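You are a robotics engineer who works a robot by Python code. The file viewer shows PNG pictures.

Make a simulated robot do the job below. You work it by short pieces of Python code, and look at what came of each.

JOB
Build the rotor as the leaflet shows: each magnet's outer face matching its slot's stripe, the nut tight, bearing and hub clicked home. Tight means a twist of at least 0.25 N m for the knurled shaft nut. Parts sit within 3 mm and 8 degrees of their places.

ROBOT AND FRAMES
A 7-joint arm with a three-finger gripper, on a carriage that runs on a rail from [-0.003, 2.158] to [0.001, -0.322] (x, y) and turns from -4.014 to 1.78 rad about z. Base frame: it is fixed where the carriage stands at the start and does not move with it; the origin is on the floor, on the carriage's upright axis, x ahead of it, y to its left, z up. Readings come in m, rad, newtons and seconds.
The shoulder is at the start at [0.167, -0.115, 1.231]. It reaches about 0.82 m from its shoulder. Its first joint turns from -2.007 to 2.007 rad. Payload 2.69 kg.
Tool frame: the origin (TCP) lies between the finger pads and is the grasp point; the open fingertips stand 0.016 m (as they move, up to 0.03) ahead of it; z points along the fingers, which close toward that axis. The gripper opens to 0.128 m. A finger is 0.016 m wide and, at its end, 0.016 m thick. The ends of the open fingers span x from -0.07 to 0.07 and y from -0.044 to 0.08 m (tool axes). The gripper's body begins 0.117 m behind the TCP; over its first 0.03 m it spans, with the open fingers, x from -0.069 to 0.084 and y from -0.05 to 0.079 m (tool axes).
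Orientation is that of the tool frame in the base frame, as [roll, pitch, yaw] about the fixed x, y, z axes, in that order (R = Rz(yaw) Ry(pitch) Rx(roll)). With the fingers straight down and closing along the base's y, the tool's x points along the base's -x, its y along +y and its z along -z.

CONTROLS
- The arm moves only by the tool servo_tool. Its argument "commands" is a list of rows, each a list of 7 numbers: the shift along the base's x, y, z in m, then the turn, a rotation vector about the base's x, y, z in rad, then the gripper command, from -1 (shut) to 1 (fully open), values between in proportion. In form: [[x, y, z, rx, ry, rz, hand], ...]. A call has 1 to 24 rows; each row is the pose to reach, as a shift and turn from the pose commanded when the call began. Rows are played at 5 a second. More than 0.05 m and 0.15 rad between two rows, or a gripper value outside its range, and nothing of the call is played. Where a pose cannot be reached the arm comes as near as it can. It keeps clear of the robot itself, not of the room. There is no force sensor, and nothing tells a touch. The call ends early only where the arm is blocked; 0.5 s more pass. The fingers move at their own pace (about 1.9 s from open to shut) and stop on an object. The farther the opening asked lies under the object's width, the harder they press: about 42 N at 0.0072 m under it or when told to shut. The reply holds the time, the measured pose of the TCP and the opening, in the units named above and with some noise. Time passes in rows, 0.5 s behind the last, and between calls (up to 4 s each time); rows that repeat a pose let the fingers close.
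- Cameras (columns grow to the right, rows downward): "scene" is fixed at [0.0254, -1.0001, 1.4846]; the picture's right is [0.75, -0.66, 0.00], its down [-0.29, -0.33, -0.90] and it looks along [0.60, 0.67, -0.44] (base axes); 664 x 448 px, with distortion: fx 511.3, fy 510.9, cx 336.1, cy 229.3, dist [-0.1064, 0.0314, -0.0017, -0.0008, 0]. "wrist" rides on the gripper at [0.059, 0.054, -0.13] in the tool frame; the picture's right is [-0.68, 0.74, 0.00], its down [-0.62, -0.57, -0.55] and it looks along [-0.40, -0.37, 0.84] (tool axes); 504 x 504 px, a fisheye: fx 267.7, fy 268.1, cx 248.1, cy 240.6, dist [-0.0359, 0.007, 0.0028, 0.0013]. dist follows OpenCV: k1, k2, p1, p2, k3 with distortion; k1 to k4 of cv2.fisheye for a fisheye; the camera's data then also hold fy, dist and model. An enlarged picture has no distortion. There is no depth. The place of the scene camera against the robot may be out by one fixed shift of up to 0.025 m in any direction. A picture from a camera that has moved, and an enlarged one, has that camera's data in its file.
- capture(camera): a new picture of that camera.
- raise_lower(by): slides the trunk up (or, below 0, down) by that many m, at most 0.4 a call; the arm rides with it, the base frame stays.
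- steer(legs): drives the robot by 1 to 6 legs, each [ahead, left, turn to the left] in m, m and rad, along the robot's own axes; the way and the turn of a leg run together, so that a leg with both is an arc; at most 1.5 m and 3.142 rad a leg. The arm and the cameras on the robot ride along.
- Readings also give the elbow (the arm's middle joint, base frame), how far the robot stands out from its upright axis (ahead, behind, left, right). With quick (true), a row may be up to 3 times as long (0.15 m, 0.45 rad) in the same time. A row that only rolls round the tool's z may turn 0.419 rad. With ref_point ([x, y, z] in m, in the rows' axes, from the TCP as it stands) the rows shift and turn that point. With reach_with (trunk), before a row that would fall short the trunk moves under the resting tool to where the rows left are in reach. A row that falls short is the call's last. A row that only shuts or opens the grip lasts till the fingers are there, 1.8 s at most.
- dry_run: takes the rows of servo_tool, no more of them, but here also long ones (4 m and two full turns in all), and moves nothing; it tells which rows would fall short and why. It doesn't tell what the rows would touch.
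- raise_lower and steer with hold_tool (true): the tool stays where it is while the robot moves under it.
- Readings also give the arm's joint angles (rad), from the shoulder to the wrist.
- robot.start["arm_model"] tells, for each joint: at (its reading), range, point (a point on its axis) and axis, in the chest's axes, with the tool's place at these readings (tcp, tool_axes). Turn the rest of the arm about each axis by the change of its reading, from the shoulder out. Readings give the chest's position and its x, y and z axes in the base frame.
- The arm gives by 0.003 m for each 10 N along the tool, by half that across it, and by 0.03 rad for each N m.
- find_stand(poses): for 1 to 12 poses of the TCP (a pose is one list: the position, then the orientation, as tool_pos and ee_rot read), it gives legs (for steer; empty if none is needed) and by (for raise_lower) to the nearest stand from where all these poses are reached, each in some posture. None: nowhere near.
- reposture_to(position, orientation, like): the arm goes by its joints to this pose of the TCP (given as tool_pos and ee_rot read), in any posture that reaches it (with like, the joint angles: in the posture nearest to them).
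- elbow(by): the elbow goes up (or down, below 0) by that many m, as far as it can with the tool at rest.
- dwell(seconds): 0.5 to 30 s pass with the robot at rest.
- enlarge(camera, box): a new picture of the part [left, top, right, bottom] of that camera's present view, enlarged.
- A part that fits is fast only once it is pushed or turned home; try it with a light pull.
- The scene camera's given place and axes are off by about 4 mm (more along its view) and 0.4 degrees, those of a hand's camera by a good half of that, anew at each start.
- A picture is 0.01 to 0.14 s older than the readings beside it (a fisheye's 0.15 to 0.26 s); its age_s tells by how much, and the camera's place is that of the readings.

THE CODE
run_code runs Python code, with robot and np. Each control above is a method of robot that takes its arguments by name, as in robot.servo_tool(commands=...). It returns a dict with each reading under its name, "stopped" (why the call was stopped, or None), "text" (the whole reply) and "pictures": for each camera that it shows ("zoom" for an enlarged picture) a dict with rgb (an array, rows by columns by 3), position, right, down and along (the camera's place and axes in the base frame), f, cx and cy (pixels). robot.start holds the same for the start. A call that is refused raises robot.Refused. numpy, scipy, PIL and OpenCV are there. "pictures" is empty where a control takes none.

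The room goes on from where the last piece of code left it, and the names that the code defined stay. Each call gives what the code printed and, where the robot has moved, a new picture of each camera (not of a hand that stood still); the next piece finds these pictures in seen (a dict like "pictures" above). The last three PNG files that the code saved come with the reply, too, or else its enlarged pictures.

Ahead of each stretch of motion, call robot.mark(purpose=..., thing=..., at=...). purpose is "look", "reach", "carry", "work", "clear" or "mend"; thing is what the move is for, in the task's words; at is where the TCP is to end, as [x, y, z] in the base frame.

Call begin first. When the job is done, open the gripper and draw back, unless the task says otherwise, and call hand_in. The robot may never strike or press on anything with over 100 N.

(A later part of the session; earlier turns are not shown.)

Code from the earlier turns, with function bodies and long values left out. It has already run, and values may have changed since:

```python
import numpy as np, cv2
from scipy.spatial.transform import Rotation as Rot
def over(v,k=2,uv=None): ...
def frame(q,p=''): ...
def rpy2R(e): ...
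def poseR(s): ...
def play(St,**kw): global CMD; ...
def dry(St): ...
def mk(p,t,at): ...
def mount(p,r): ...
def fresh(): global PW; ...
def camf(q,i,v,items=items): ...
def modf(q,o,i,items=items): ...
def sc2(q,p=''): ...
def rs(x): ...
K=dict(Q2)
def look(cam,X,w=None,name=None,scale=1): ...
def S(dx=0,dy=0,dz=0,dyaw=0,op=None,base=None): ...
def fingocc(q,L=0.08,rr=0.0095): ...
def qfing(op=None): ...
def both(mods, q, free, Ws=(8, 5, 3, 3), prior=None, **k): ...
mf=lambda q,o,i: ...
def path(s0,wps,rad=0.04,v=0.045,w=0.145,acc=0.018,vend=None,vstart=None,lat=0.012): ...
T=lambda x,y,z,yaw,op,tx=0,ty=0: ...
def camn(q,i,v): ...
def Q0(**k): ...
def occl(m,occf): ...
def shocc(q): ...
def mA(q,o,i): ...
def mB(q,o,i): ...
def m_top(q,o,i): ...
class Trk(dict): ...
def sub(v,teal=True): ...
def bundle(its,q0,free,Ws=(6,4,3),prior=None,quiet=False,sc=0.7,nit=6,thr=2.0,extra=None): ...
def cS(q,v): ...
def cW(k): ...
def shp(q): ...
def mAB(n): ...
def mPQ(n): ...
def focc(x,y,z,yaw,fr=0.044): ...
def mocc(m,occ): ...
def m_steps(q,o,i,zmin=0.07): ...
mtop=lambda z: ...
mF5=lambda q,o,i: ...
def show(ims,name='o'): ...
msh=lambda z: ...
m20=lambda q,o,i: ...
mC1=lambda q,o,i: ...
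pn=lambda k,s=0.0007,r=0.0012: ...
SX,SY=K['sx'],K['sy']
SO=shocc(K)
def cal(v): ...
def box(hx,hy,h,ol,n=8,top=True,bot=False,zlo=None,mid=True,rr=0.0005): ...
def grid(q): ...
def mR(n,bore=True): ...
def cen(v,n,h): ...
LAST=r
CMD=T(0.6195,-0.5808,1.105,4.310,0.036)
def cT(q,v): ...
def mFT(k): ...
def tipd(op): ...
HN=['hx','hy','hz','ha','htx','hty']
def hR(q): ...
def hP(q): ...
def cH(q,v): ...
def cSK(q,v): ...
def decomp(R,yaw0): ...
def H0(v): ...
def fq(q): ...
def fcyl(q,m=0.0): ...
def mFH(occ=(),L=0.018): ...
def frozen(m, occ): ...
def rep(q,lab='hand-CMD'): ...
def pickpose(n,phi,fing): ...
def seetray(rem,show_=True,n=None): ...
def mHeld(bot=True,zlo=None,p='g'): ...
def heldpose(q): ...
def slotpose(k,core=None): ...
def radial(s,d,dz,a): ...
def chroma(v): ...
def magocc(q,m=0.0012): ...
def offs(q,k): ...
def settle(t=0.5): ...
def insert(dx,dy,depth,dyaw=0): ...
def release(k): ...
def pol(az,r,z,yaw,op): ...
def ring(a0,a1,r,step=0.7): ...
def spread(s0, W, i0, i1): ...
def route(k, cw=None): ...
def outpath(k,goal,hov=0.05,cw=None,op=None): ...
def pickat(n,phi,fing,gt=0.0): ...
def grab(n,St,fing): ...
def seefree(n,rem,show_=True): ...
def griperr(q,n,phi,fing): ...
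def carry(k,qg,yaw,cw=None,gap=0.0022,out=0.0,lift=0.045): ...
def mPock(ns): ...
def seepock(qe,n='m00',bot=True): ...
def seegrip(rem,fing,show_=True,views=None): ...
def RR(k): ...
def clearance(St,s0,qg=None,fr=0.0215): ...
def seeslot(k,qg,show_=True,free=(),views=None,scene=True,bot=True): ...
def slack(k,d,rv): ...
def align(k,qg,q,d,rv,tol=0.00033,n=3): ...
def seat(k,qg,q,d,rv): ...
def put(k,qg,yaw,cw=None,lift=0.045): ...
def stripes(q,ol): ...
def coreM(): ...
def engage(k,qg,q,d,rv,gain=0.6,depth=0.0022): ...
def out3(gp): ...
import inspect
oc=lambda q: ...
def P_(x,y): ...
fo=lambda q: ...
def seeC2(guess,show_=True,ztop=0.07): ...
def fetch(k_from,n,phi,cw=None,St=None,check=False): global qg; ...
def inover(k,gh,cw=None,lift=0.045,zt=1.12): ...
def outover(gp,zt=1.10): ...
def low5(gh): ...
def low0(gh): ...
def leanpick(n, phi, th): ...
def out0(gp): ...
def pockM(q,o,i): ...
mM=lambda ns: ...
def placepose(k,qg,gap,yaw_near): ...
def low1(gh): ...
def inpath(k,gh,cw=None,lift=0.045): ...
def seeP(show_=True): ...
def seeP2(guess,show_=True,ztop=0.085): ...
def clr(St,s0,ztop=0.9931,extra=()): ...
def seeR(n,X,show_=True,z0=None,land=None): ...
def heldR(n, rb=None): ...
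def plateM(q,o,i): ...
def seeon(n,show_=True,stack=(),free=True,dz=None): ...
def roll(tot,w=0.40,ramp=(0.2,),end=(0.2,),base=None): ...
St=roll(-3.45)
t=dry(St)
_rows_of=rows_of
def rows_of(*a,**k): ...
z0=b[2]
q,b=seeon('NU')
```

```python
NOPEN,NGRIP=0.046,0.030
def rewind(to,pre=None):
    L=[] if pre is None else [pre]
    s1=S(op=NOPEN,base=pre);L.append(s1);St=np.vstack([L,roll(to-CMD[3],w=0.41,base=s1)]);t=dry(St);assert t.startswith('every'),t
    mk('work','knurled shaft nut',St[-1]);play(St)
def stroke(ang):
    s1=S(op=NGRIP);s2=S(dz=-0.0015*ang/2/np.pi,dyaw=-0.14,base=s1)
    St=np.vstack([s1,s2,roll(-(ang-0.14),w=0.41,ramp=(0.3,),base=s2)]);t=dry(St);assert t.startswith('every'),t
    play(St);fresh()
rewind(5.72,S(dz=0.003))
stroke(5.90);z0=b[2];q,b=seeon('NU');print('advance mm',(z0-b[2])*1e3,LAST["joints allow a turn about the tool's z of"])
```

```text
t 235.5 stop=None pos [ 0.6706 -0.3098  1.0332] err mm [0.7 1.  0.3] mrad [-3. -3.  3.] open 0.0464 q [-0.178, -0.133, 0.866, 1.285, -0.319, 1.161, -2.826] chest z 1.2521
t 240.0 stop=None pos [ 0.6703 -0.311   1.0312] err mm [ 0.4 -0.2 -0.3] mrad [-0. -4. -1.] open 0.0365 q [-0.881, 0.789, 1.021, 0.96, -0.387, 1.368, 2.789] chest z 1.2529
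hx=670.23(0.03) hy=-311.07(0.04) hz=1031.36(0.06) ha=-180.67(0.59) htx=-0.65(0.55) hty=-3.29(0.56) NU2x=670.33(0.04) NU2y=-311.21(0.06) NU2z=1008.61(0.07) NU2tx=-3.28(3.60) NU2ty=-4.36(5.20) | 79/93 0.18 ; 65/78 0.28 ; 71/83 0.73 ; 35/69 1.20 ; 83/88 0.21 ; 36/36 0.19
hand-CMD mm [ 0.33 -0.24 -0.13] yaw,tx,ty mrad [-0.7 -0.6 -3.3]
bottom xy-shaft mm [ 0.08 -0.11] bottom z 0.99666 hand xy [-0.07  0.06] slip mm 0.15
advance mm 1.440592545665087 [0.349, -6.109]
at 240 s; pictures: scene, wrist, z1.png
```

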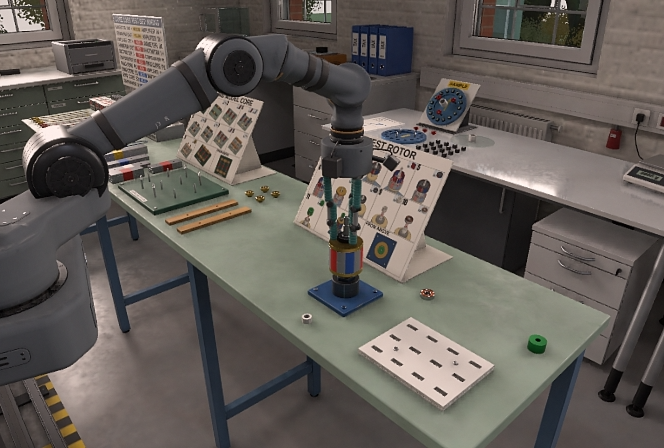

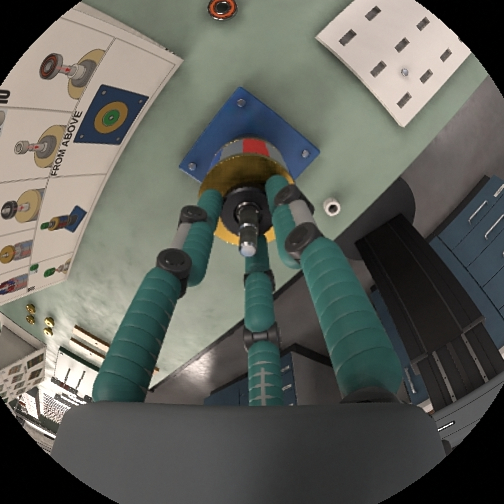

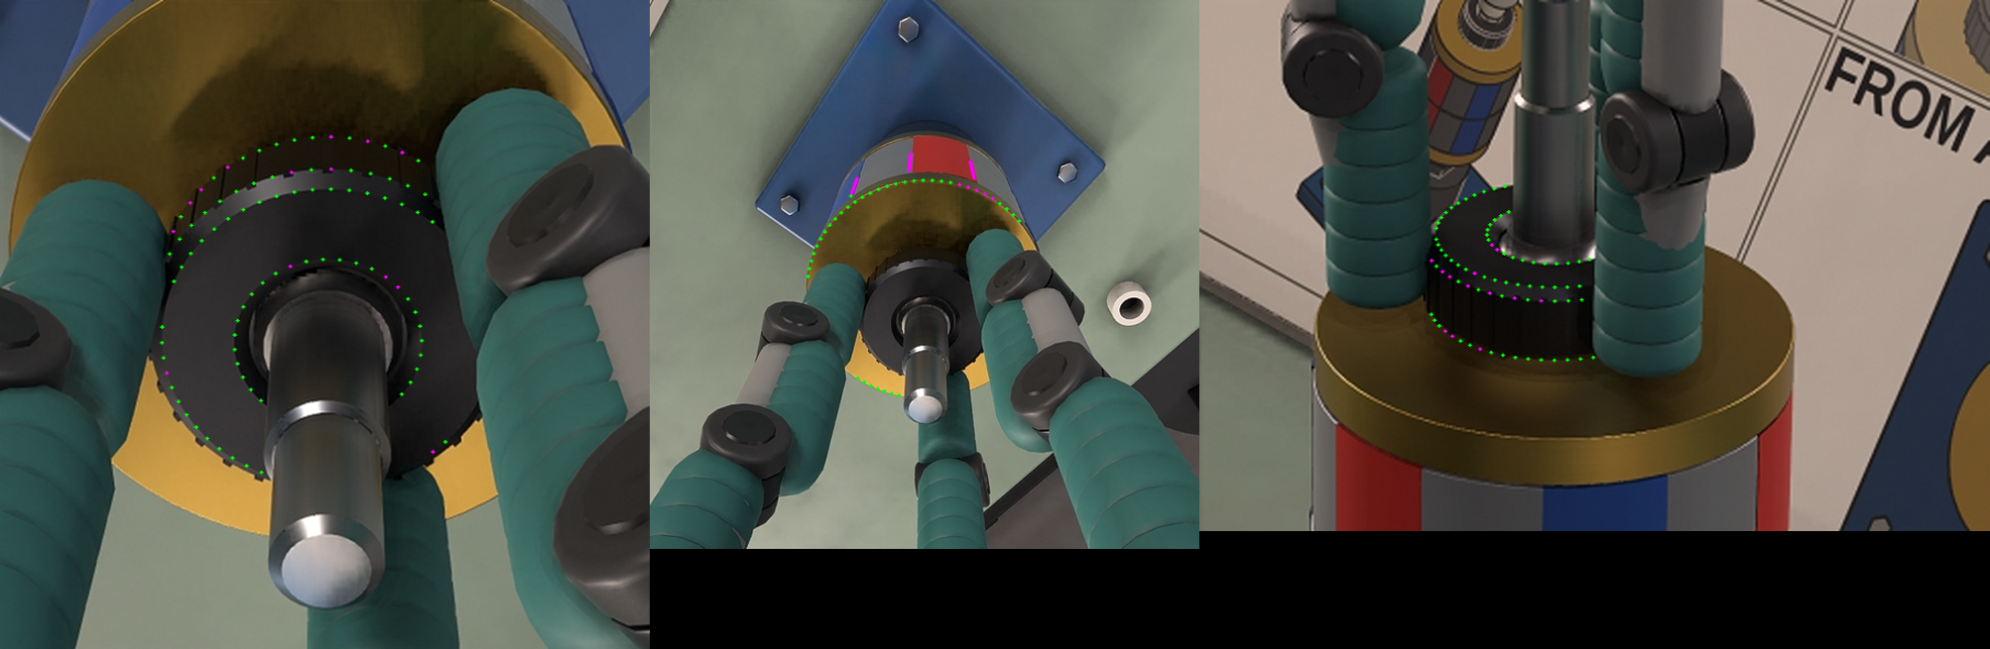

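```python
rewind(5.72);stroke(5.90);z0=b[2];q,b=seeon('NU');print('advance mm',(z0-b[2])*1e3,'left',(b[2]-K['P2z'])*1e3)
```

```text
t 244.1 stop=None pos [ 0.6704 -0.3111  1.0308] err mm [ 0.5 -0.3 -0.7] mrad [-0.  3. -1.] open 0.0453 q [-0.157, -0.159, 0.876, 1.269, -0.319, 1.175, -2.824] chest z 1.2512
t 248.5 stop=None pos [ 0.6698 -0.311   1.03  ] err mm [-0.1 -0.2 -0.1] mrad [ 2.  1. -5.] open 0.0367 q [-0.864, 0.768, 1.018, 0.967, -0.387, 1.37, 2.796] chest z 1.2495
hx=670.46(0.03) hy=-311.30(0.04) hz=1029.85(0.06) ha=-185.33(0.59) htx=0.75(0.56) hty=0.98(0.56) NU2x=670.40(0.04) NU2y=-311.25(0.06) NU2z=1007.24(0.07) NU2tx=-2.86(3.59) NU2ty=-3.69(4.81) | 79/95 0.17 ; 63/78 0.40 ; 64/83 0.71 ; 31/68 0.44 ; 84/88 0.19 ; 34/35 0.44
hand-CMD mm [ 0.56 -0.47 -0.23] yaw,tx,ty mrad [-5.3  0.7  1. ]
bottom xy-shaft mm [ 0.14 -0.16] bottom z 0.9953 hand xy [ 0.16 -0.17] slip mm 0.29
advance mm 1.3648085293713752 left 2.1966140335724083
at 248 s; pictures: scene, wrist, z1.png
```

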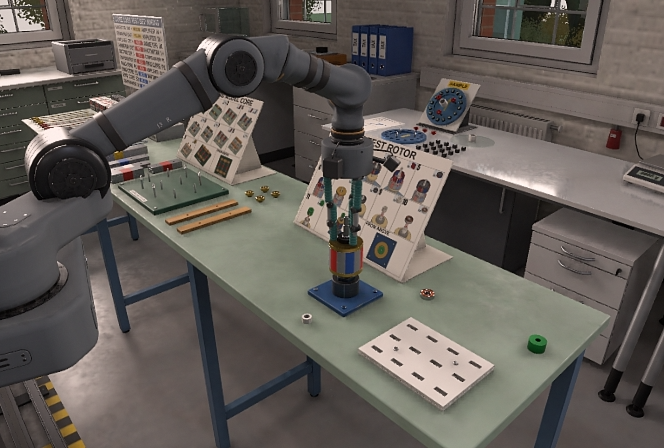

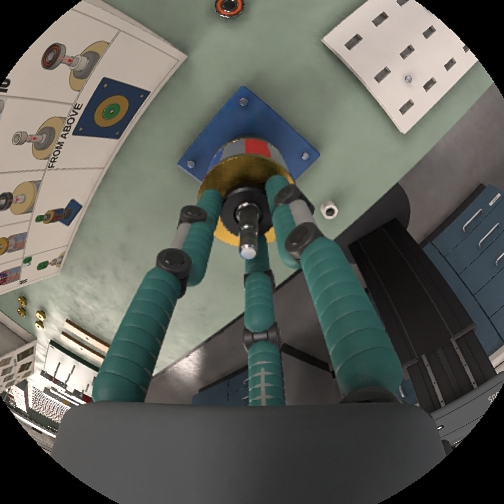

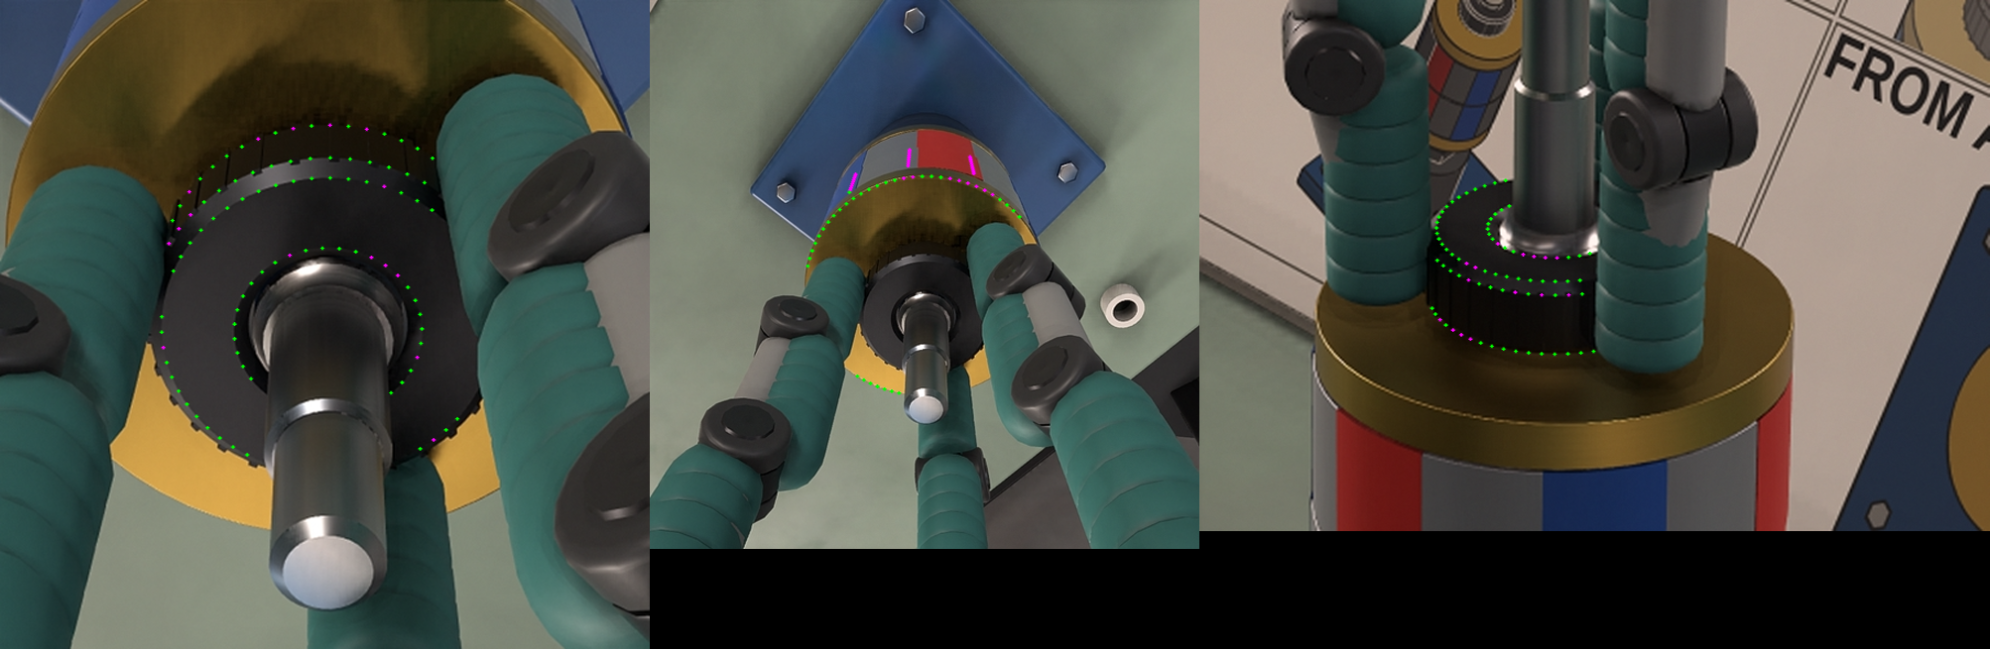

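```python
rewind(5.72);stroke(5.90);z0=b[2];q,b=seeon('NU');print('advance mm',(z0-b[2])*1e3,'left',(b[2]-K['P2z'])*1e3)
```

```text
t 252.5 stop=None pos [ 0.6695 -0.3105  1.03  ] err mm [-0.4  0.3 -0.1] mrad [-3. -2.  4.] open 0.0459 q [-0.155, -0.164, 0.869, 1.285, -0.316, 1.154, -2.819] chest z 1.2497
t 256.9 stop=None pos [ 0.6709 -0.3117  1.0296] err mm [ 1.  -0.9  0.9] mrad [ 1. -5.  0.] open 0.0377 q [-0.894, 0.805, 1.03, 0.956, -0.382, 1.36, 2.787] chest z 1.252
hx=670.25(0.03) hy=-311.38(0.04) hz=1028.43(0.06) ha=-179.94(0.59) htx=0.37(0.55) hty=-4.70(0.56) NU2x=670.37(0.04) NU2y=-311.25(0.06) NU2z=1005.83(0.07) NU2tx=-2.37(3.59) NU2ty=-2.60(4.75) | 86/97 0.10 ; 57/78 0.38 ; 76/88 0.59 ; 33/68 0.43 ; 85/87 0.27 ; 37/38 0.42
hand-CMD mm [ 0.34 -0.55 -0.24] yaw,tx,ty mrad [ 0.1  0.4 -4.7]
bottom xy-shaft mm [ 0.1  -0.14] bottom z 0.99388 hand xy [-0.06 -0.25] slip mm 0.3
advance mm 1.416934058353081 left 0.7796799752193273
at 257 s; pictures: scene, wrist, z1.png
```

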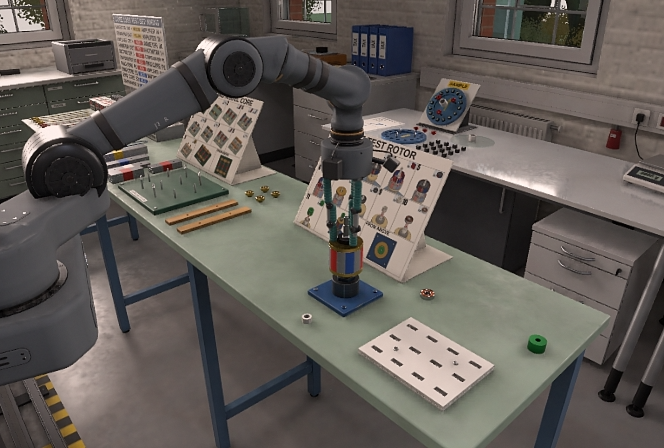

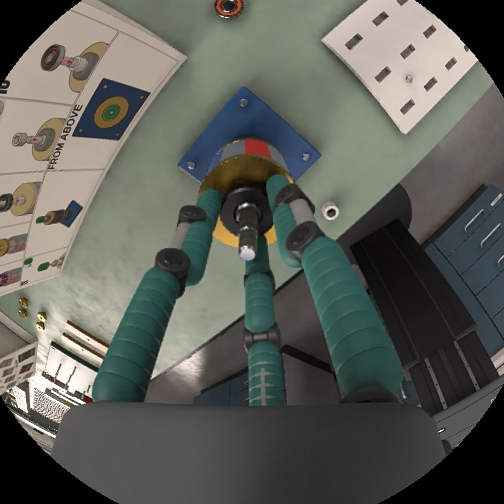

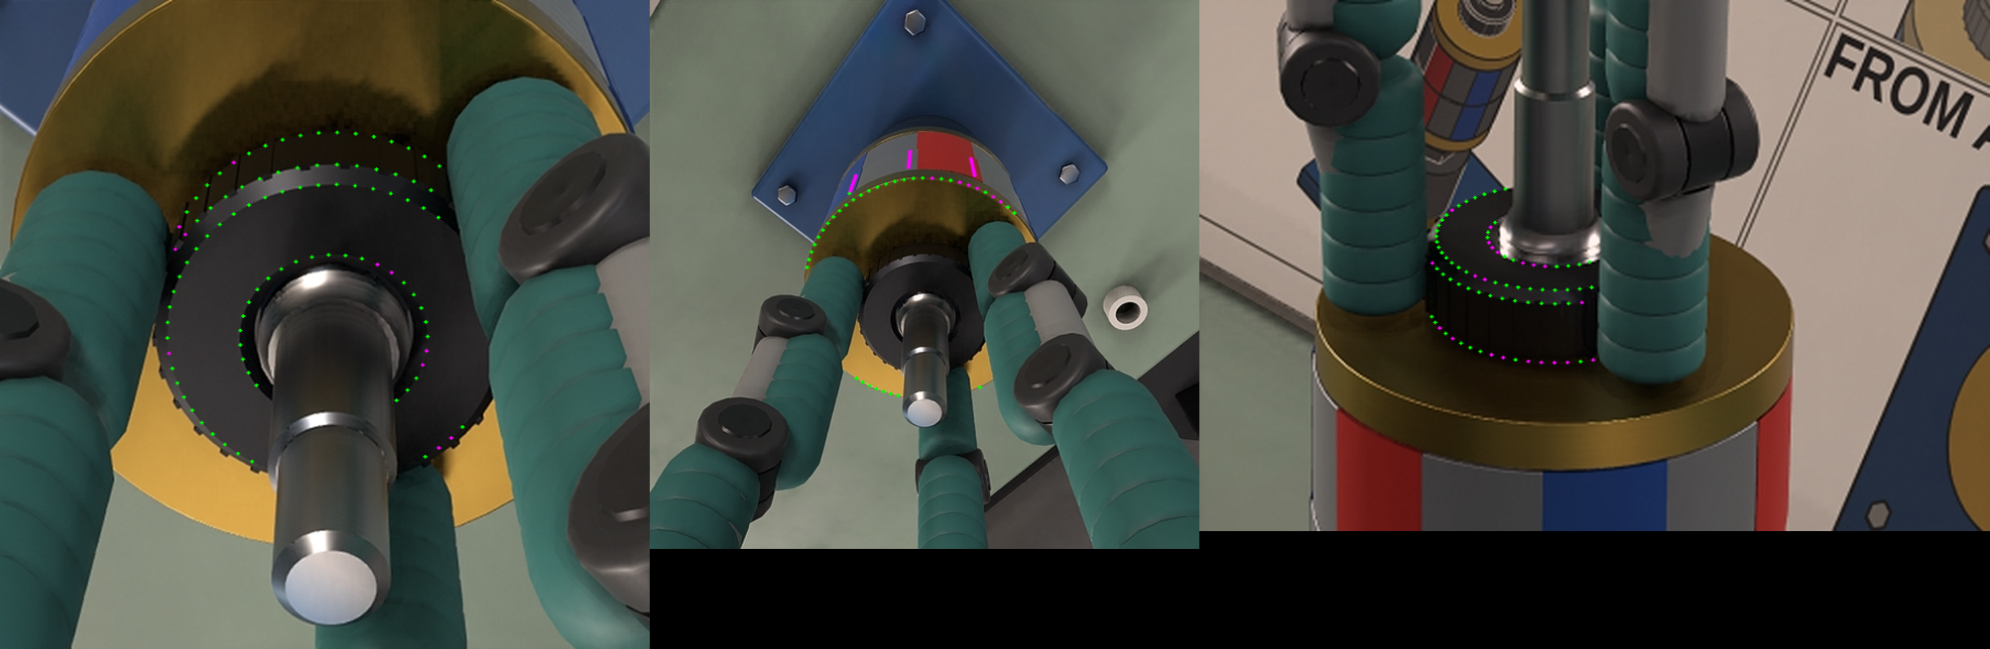

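```python
def knurl():
    r=robot.enlarge(camera='wrist',box=[204,166,288,250]);return r['pictures']['zoom']['rgb']
def lag():
    R=rpy2R(LAST['ee_rot']);e=Rot.from_matrix(R@poseR(CMD).T).as_rotvec();return round(e[2]*1e3,1)
def gam(a): return (255*np.clip(a/110.,0,1)**0.6).astype(np.uint8)
rewind(4.8);stroke(2.8);KN=[knurl()];z0=b[2];q,b=seeon('NU',False);print('advance mm',(z0-b[2])*1e3,'left',(b[2]-K['P2z'])*1e3,'lag mrad',lag())
show([gam(KN[0]),q['_v'][2].rgb],'z1')
```

```text
t 260.7 stop=None pos [ 0.6709 -0.3104  1.0282] err mm [ 1.   0.4 -0.5] mrad [4. 2. 1.] open 0.0457 q [-0.255, -0.026, 0.874, 1.285, -0.312, 1.155, -1.934] chest z 1.2515
t 263.8 stop=None pos [ 0.6702 -0.3102  1.027 ] err mm [ 0.3  0.6 -1. ] mrad [-2.  4.  5.] open 0.0369 q [-0.62, 0.456, 0.925, 1.182, -0.339, 1.22, 0.724] chest z 1.251
hx=670.16(0.03) hy=-311.83(0.04) hz=1027.40(0.06) ha=2005.26(0.59) htx=-1.42(0.56) hty=3.56(0.55) NU2x=670.24(0.04) NU2y=-311.29(0.05) NU2z=1005.23(0.06) NU2tx=1.02(3.69) NU2ty=1.19(5.07) | 76/95 0.22 ; 62/80 0.31 ; 38/88 1.59 ; 32/65 0.23 ; 84/87 0.22 ; 32/34 0.61
hand-CMD mm [ 0.26 -1.   -0.6 ] yaw,tx,ty mrad [ 5.3 -1.4  3.6]
bottom xy-shaft mm [-0.08 -0.14] bottom z 0.99328 hand xy [-0.14 -0.7 ] slip mm 0.73
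advance mm 0.5970372429242587 left 0.18264273229506856 lag mrad 5.0
at 264 s; pictures: scene, wrist, z1.png
```

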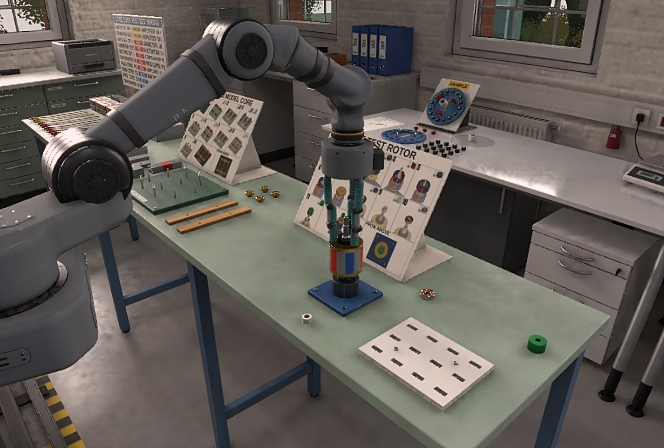

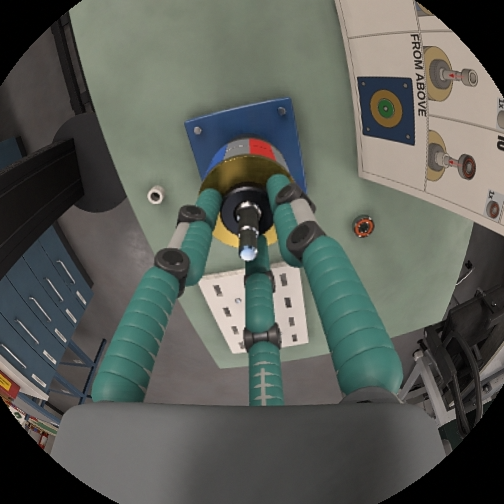

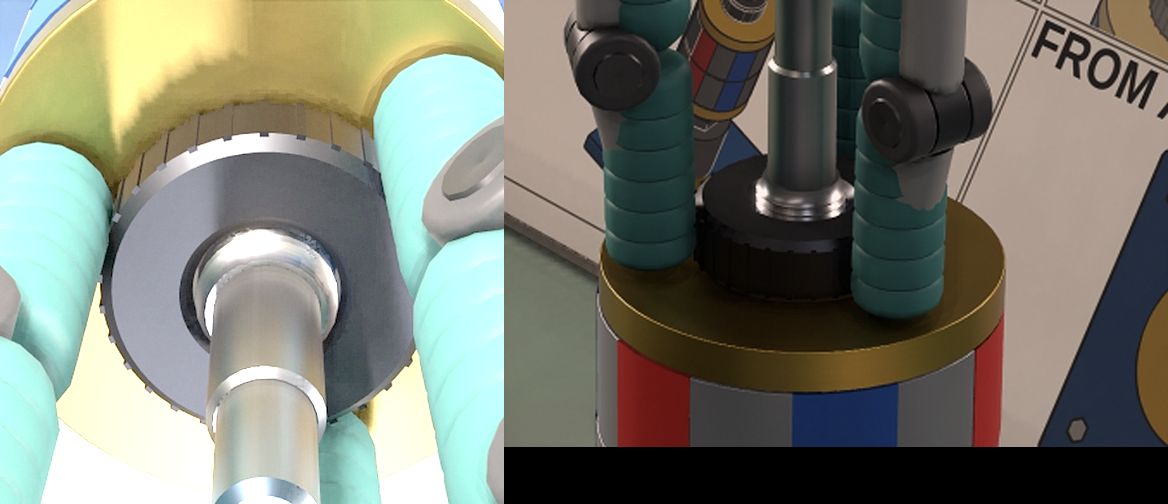

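```python
for it in range(4):
    play([S(dyaw=-0.35*f) for f in(0.35,0.7,1.0)]);KN.append(knurl());L=lag();print('lag',L,'opening',LAST['opening'])
    if L>14: break
fresh();show([gam(k) for k in KN[-4:]],'z1')
```

```text
t 264.9 stop=None pos [ 0.6703 -0.3101  1.0271] err mm [ 0.4  0.7 -0.9] mrad [-2.  2. 27.] open 0.0369 q [-0.656, 0.503, 0.934, 1.162, -0.344, 1.232, 1.04] chest z 1.251
lag 27.0 opening 0.0369
at 265 s; pictures: scene, wrist, z1.png
```

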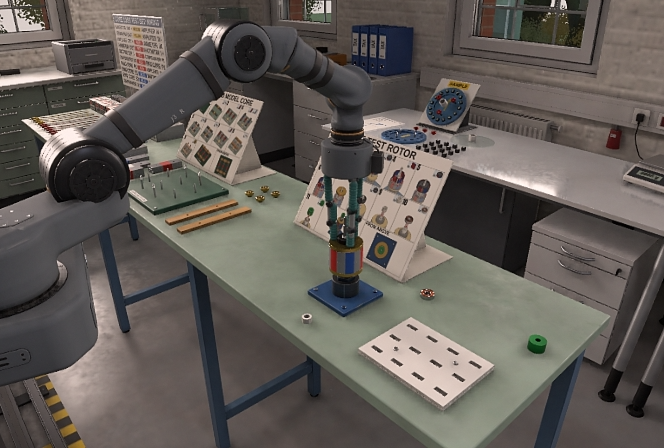

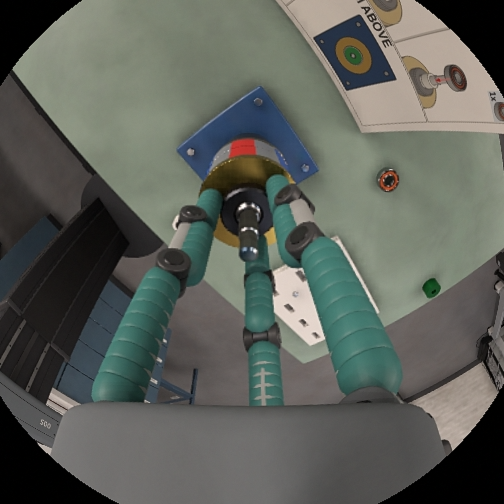

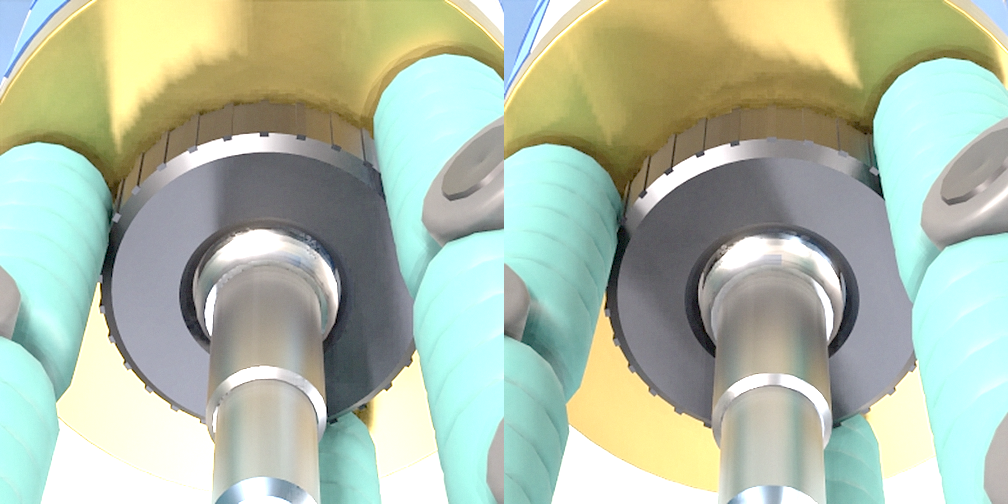

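```python
settle(0.8);print('lag',lag());KN.append(knurl());q,b=seeon('NU');print('left',(b[2]-K['P2z'])*1e3)
```

```text
t 265.7 stop=None pos [ 0.6703 -0.3101  1.0271] err mm [ 0.4  0.7 -0.9] mrad [-2.  0. 22.] open 0.0369 q [-0.656, 0.503, 0.935, 1.161, -0.344, 1.232, 1.044] chest z 1.2511
lag 22.0
hx=670.28(0.03) hy=-311.07(0.03) hz=1027.39(0.05) ha=1673.14(0.57) htx=-2.36(0.54) hty=1.08(0.54) NU2x=670.36(0.04) NU2y=-311.20(0.05) NU2z=1005.17(0.07) NU2tx=3.00(4.54) NU2ty=1.00(5.15) | 80/94 0.16 ; 49/73 0.43 ; 87/101 0.60 ; 62/66 0.47 ; 82/88 0.18 ; 26/26 0.68
hand-CMD mm [ 0.38 -0.24 -0.62] yaw,tx,ty mrad [23.1 -2.4  1.1]
bottom xy-shaft mm [ 0.05 -0.03] bottom z 0.99323 hand xy [-0.02  0.06] slip mm 0.68
left 0.1270524823706598
at 266 s; pictures: scene, wrist, z1.png
```

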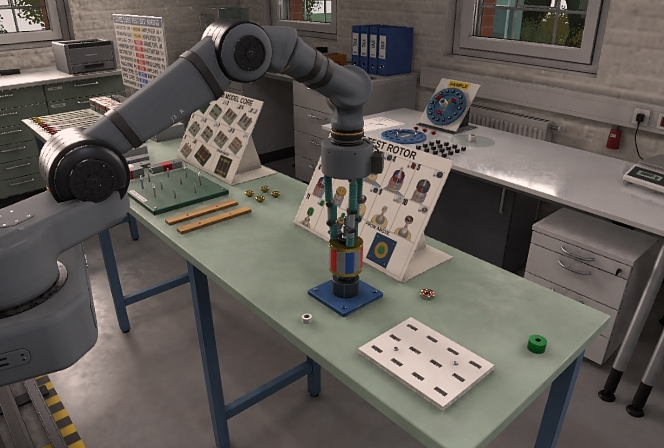

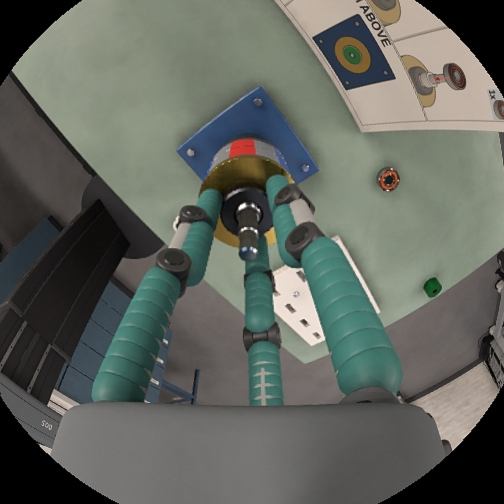

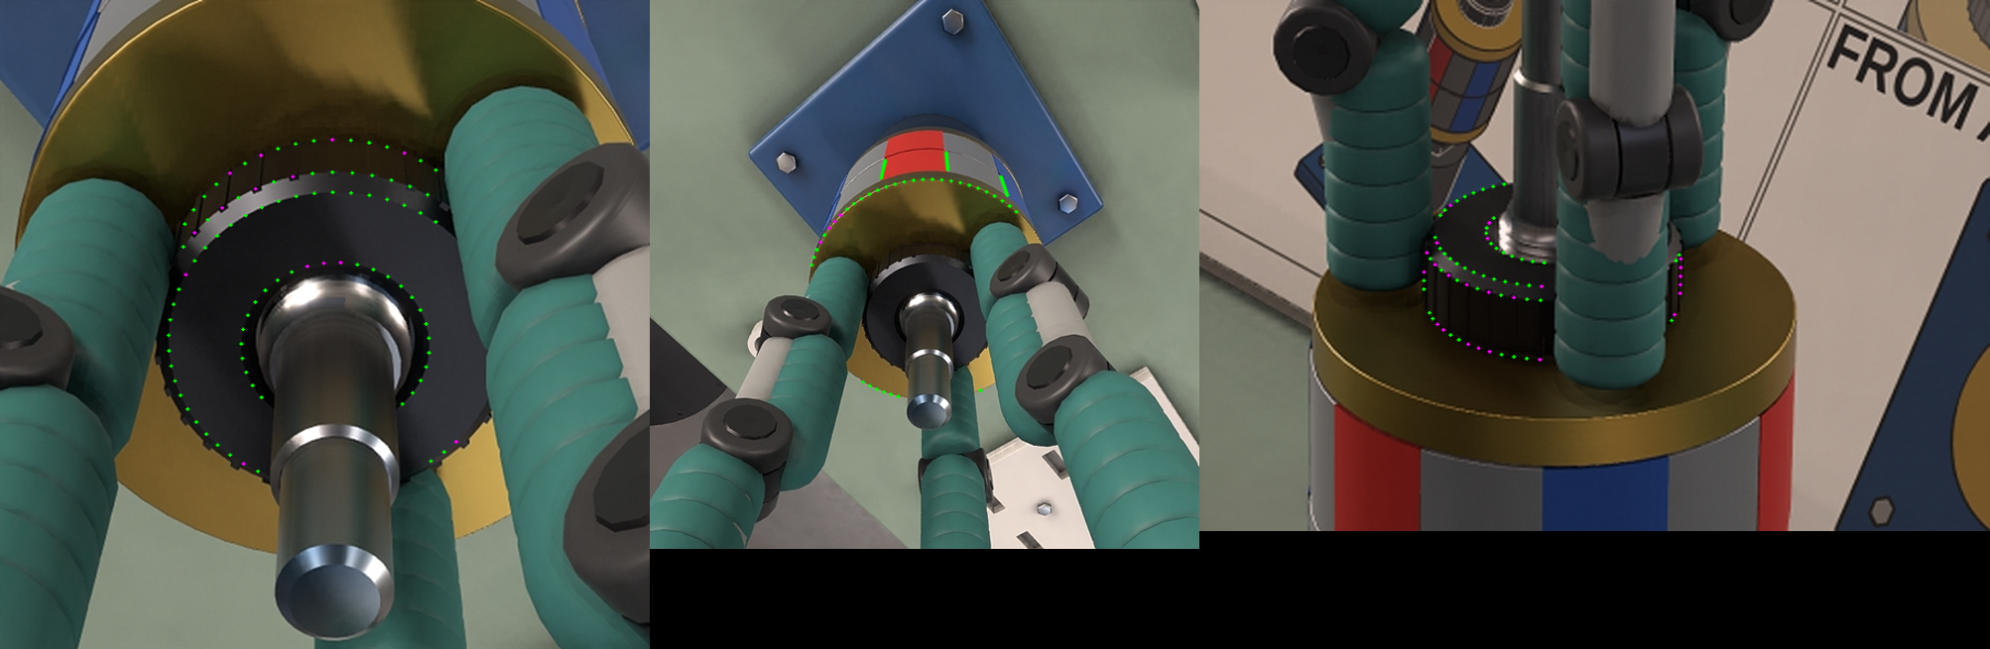

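```python
NUT=[(SX,SY,0.0195,0.993,1.0052)]
sp=look('scene',np.array([K['SPx'],K['SPy'],0.864]),36);I=[(sub(sp),mR('SP'),cSK)];qn=bundle(I,dict(K),['SPx','SPy'],(5,3,3))
gS_=T(qn['SPx']-0.0009,qn['SPy']-0.0001,0.8912,1.55,0.031)
s0=S(op=0.046)
W=[T(CMD[0],CMD[1],1.102,CMD[3],0.046),T(gS_[0]+0.012,gS_[1]+0.002,1.10,1.58,0.031),S(dz=0.04,base=gS_),gS_]
St=path(s0,W,rad=[0.018,0.06,0.02],vstart=(0.014,0.008),vend=(0.012,0.018),tail=0.0008,lat=0.02)
c=clr(St,s0,extra=NUT);print(len(St),c,dry(St),[clr(St[i:i+1],St[i],extra=NUT) for i in range(8)]);print(np.round(St[:,:3],3).tolist())
```

```text
SPx=547.61(0.04) SPy=-328.73(0.04) | 125/136 0.14
15 (2.9, 4.1) every row is in reach [(2.9, 13.5), (15.9, 37.7), (16.3, 66.0), (20.1, 77.2), (20.3, 77.4), (39.0, 73.9), (52.5, 56.7), (56.5, 45.9)]
[[0.67, -0.311, 1.037], [0.67, -0.311, 1.062], [0.669, -0.311, 1.09], [0.658, -0.313, 1.101], [0.63, -0.317, 1.101], [0.592, -0.322, 1.098], [0.567, -0.326, 1.08], [0.555, -0.327, 1.046], [0.552, -0.328, 1.003], [0.549, -0.328, 0.959], [0.547, -0.329, 0.924], [0.547, -0.329, 0.907], [0.547, -0.329, 0.897], [0.547, -0.329, 0.893], [0.547, -0.329, 0.891]]
at 266 s; pictures: scene, wrist, 901_zoom.png
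```

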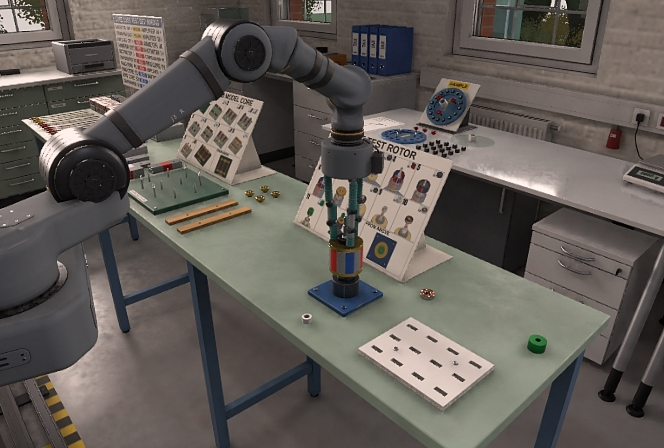

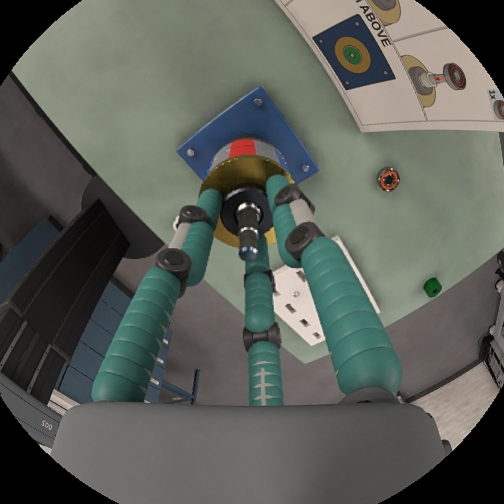

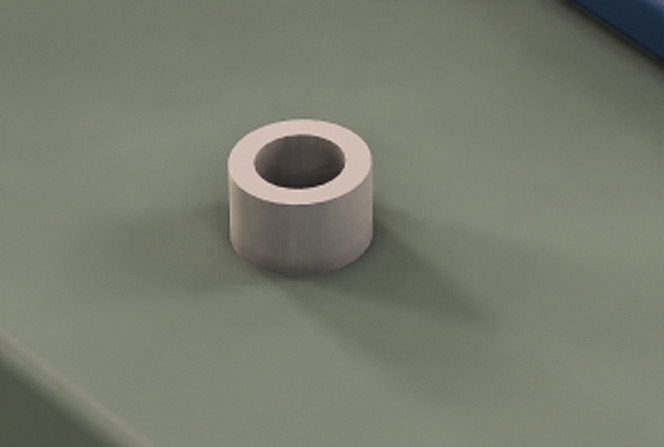

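```python
mk('clear','knurled shaft nut',s0);play([s0]);print('lag after release',lag())
mk('reach','white spacer',gS_);play(np.vstack([St,S(base=gS_,op=0.014)]));fresh()
q=seeR('SP',np.array([K['SPx'],K['SPy'],0.8695]))
s=look('scene',np.array([SX,SY,1.015]),64);show(s.rgb,'z2')
```

```text
t 266.4 stop=None pos [ 0.6713 -0.3092  1.0288] err mm [1.4 1.6 0.8] mrad [-1.  4. -4.] open 0.0459 q [-0.66, 0.504, 0.937, 1.155, -0.344, 1.236, 1.07] chest z 1.2511
lag after release -4.0
t 270.6 stop=None pos [ 0.5464 -0.328   0.8911] err mm [-0.3  0.8 -0.1] mrad [ 3.  3. -2.] open 0.0192 q [-0.941, 0.96, 1.012, 1.745, -0.108, 0.449, 1.216] chest z 1.2511
hx=546.73(0.15) hy=-328.82(0.19) hz=891.19(0.18) ha=1548.63(0.59) htx=2.75(0.60) hty=2.33(0.60) SPx=546.58(0.21) SPy=-328.65(0.25) | 59/60 0.17 ; 6/10 1.33 ; 49/97 1.33
hand-CMD mm [ 0.02  0.01 -0.01] yaw,tx,ty mrad [-1.4  2.8  2.3]
tips above table 3.18 part-hand -0.15 0.16
at 271 s; pictures: scene, wrist, z1.png, z2.png
```

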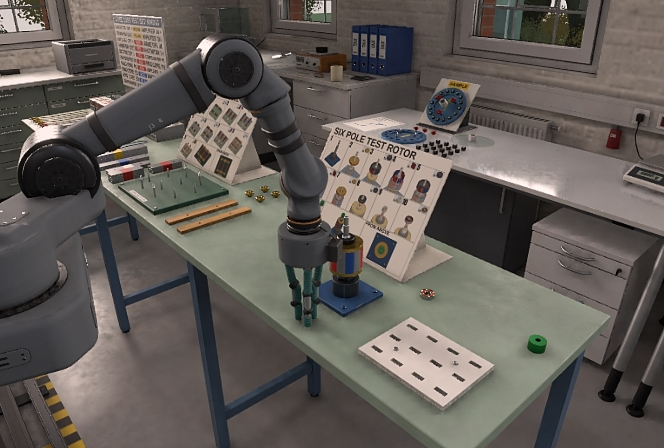

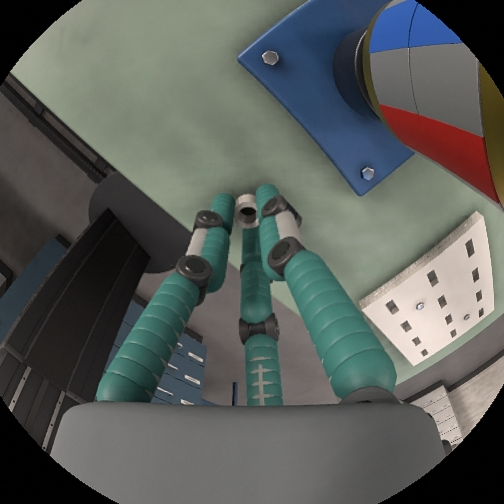

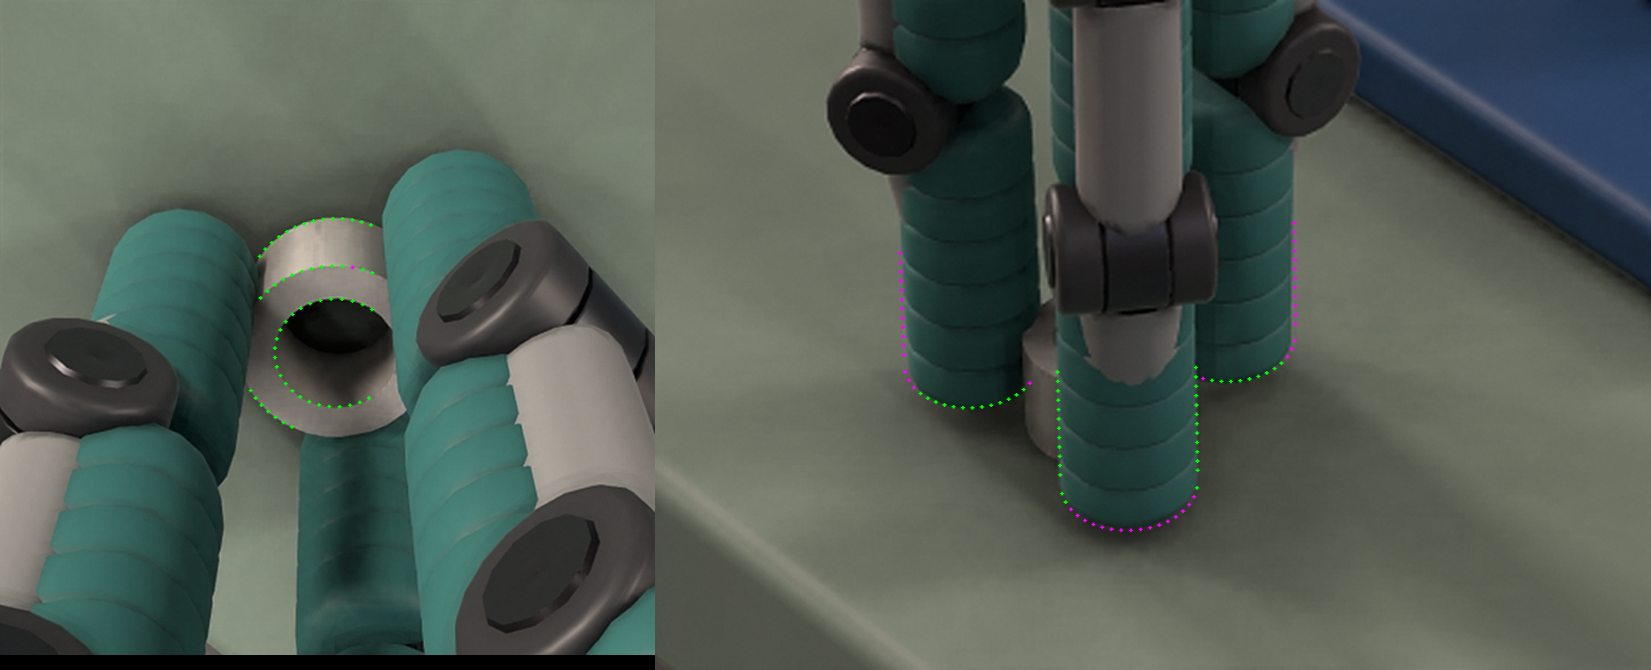

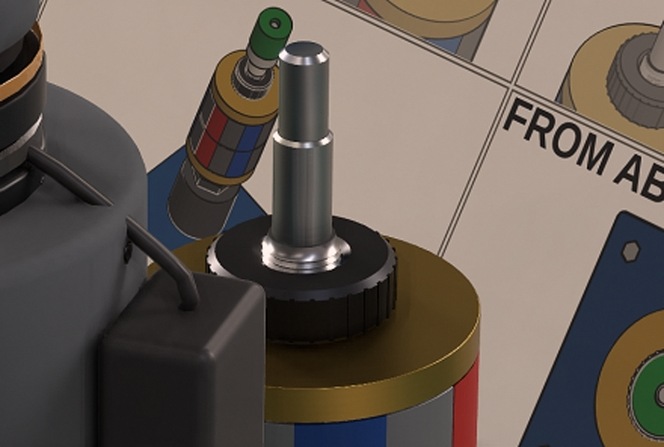

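```python
rel=np.array([0,0,K['tz']-q['hz']]);print(rel)
Pf=np.array([SX,SY,1.0535])-rel-np.array([0.0005,-0.0003,-0.0003])
gS=T(*Pf,1.45,0.014)
W=[S(dz=0.06),T(CMD[0]+0.012,CMD[1]+0.002,1.112,0,0.014),T(Pf[0],Pf[1],1.112,gS[3],0.014),gS]
W=spread(CMD,W,0,2)
St=path(CMD,W,rad=[0.025,0.06,0.018],vstart=(0.012,0.008),vend=(0.011,0.012),tail=0.0008,lat=0.016);print(len(St),dry(St),clr(St,CMD,extra=NUT))
for x in St: print(round((np.hypot(x[0]-SX,x[1]-SY))*1e3,1),round((x[2]+rel[2]-1.0498)*1e3,1),end=' | ')
assert dry(St).startswith('every')
mk('carry','white spacer',S(dz=-0.045,base=gS));play(St);settle()
def seeon(n,show_=True,stack=(),dz=None,zs=0.082):
    dz=rel[2] if dz is None else dz
    zt=CMD[2]+dz+K[n+'h'];X=np.array([SX,SY,zt]);w=look('wrist',X,100);w2=look('wrist',[SX,SY,K['P2z']],200);s=look('scene',X-[0,0,0.008],56)
    q,pr_=H0(w);m=n+'2';q.update({m+'x':q['hx'],m+'y':q['hy'],m+'z':q['hz']+dz+K[n+'h'],m+'a':0,m+'tx':0,m+'ty':0})
    c2=lambda q:[(q[m+'x'],q[m+'y'],K[n+'R'],q[m+'z']-K[n+'h'],q[m+'z']-0.0005)]+list(stack)
    I=[(sub(w),frozen(heldR(n),lambda q:fcyl(q,0.0005)+SO),cH),(sub(s),frozen(heldR(n),lambda q:fcyl(q,0.0005)+SO),cSK),(sub(s,False),frozen(mFH(),lambda q:fcyl(q,-0.0012)+c2(q)+SO),cSK),
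       (sub(w2),frozen(plateM,lambda q:fcyl(q,0.0005)+SO+c2(q)),cH),(sub(w),frozen(mtop(zs),lambda q:fcyl(q,0)+c2(q)),cH),(sub(s),frozen(mtop(zs),lambda q:fcyl(q,0)+c2(q)),cSK),(sub(w,False),frozen(mFH(),lambda q:fcyl(q,-0.0012)+c2(q)+SO),cH)]
    C=[m+a for a in('x','y','z','tx','ty')];pf={**pr_,m+'tx':(0,0.02),m+'ty':(0,0.02),'fr':(q['fr'],0.0004),'td':(q['td'],0.0003)}
    q=bundle(I,q,HN+C+['fr','td'],(10,7,5,3,3),prior=pf);rep(q)
    R,t=frame(q,m);b=t-R[:,2]*K[n+'h'];print('bottom xy-shaft mm',((b[:2]-[SX,SY])*1e3).round(2),'bottom z',round(b[2],5),'hand xy',((hP(q)[:2]-[SX,SY])*1e3).round(2),'slip mm',round((b[2]-q['hz']-dz)*1e3,2))
    if show_: show([over(I[0][0],1.3),over(I[3][0],1.1),over(I[2][0],1.2)],'z1')
    q['_v']=(w,w2,s);return q,b
q,b=seeon('SP',stack=NUT)
```

```text
[ 0.      0.     -0.0336]
14 every row is in reach (8.4, 44.2)
124.9 -184.0 | 124.9 -163.8 | 124.2 -127.0 | 121.2 -84.0 | 118.0 -40.9 | 111.2 -3.7 | 94.8 17.9 | 68.2 27.9 | 38.8 28.6 | 12.7 28.1 | 1.8 19.1 | 0.6 9.3 | 0.6 5.4 | 0.6 4.0 | t 273.6 stop=None pos [ 0.6717 -0.3108  1.0869] err mm [ 1.9  0.  -0.5] mrad [3. 0. 3.] open 0.0192 q [-0.621, 0.461, 0.845, 1.082, -0.412, 1.442, 1.196] chest z 1.2511
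t 274.1 stop=None pos [ 0.6714 -0.3104  1.0869] err mm [ 1.6  0.4 -0.5] mrad [3. 0. 3.] open 0.0192 q [-0.623, 0.461, 0.845, 1.082, -0.412, 1.442, 1.196] chest z 1.2511
hx=670.77(0.06) hy=-310.66(0.06) hz=1086.99(0.10) ha=1452.80(0.58) htx=2.14(0.55) hty=1.03(0.55) SP2x=671.12(0.07) SP2y=-310.24(0.09) SP2z=1066.26(0.11) SP2tx=-1.38(6.43) SP2ty=-5.75(6.84) fr=17.11(0.04) td=30.43(0.10) | 55/61 0.19 ; 11/12 0.10 ; 95/102 0.46 ; 79/84 0.25 ; 24/28 0.30 ; 61/62 0.11 ; 64/72 0.41
hand-CMD mm [ 0.96  0.17 -0.39] yaw,tx,ty mrad [2.8 2.1 1. ]
bottom xy-shaft mm [0.88 0.87] bottom z 1.05435 hand xy [0.46 0.47] slip mm 0.95
at 274 s; pictures: scene, wrist, z1.png
```

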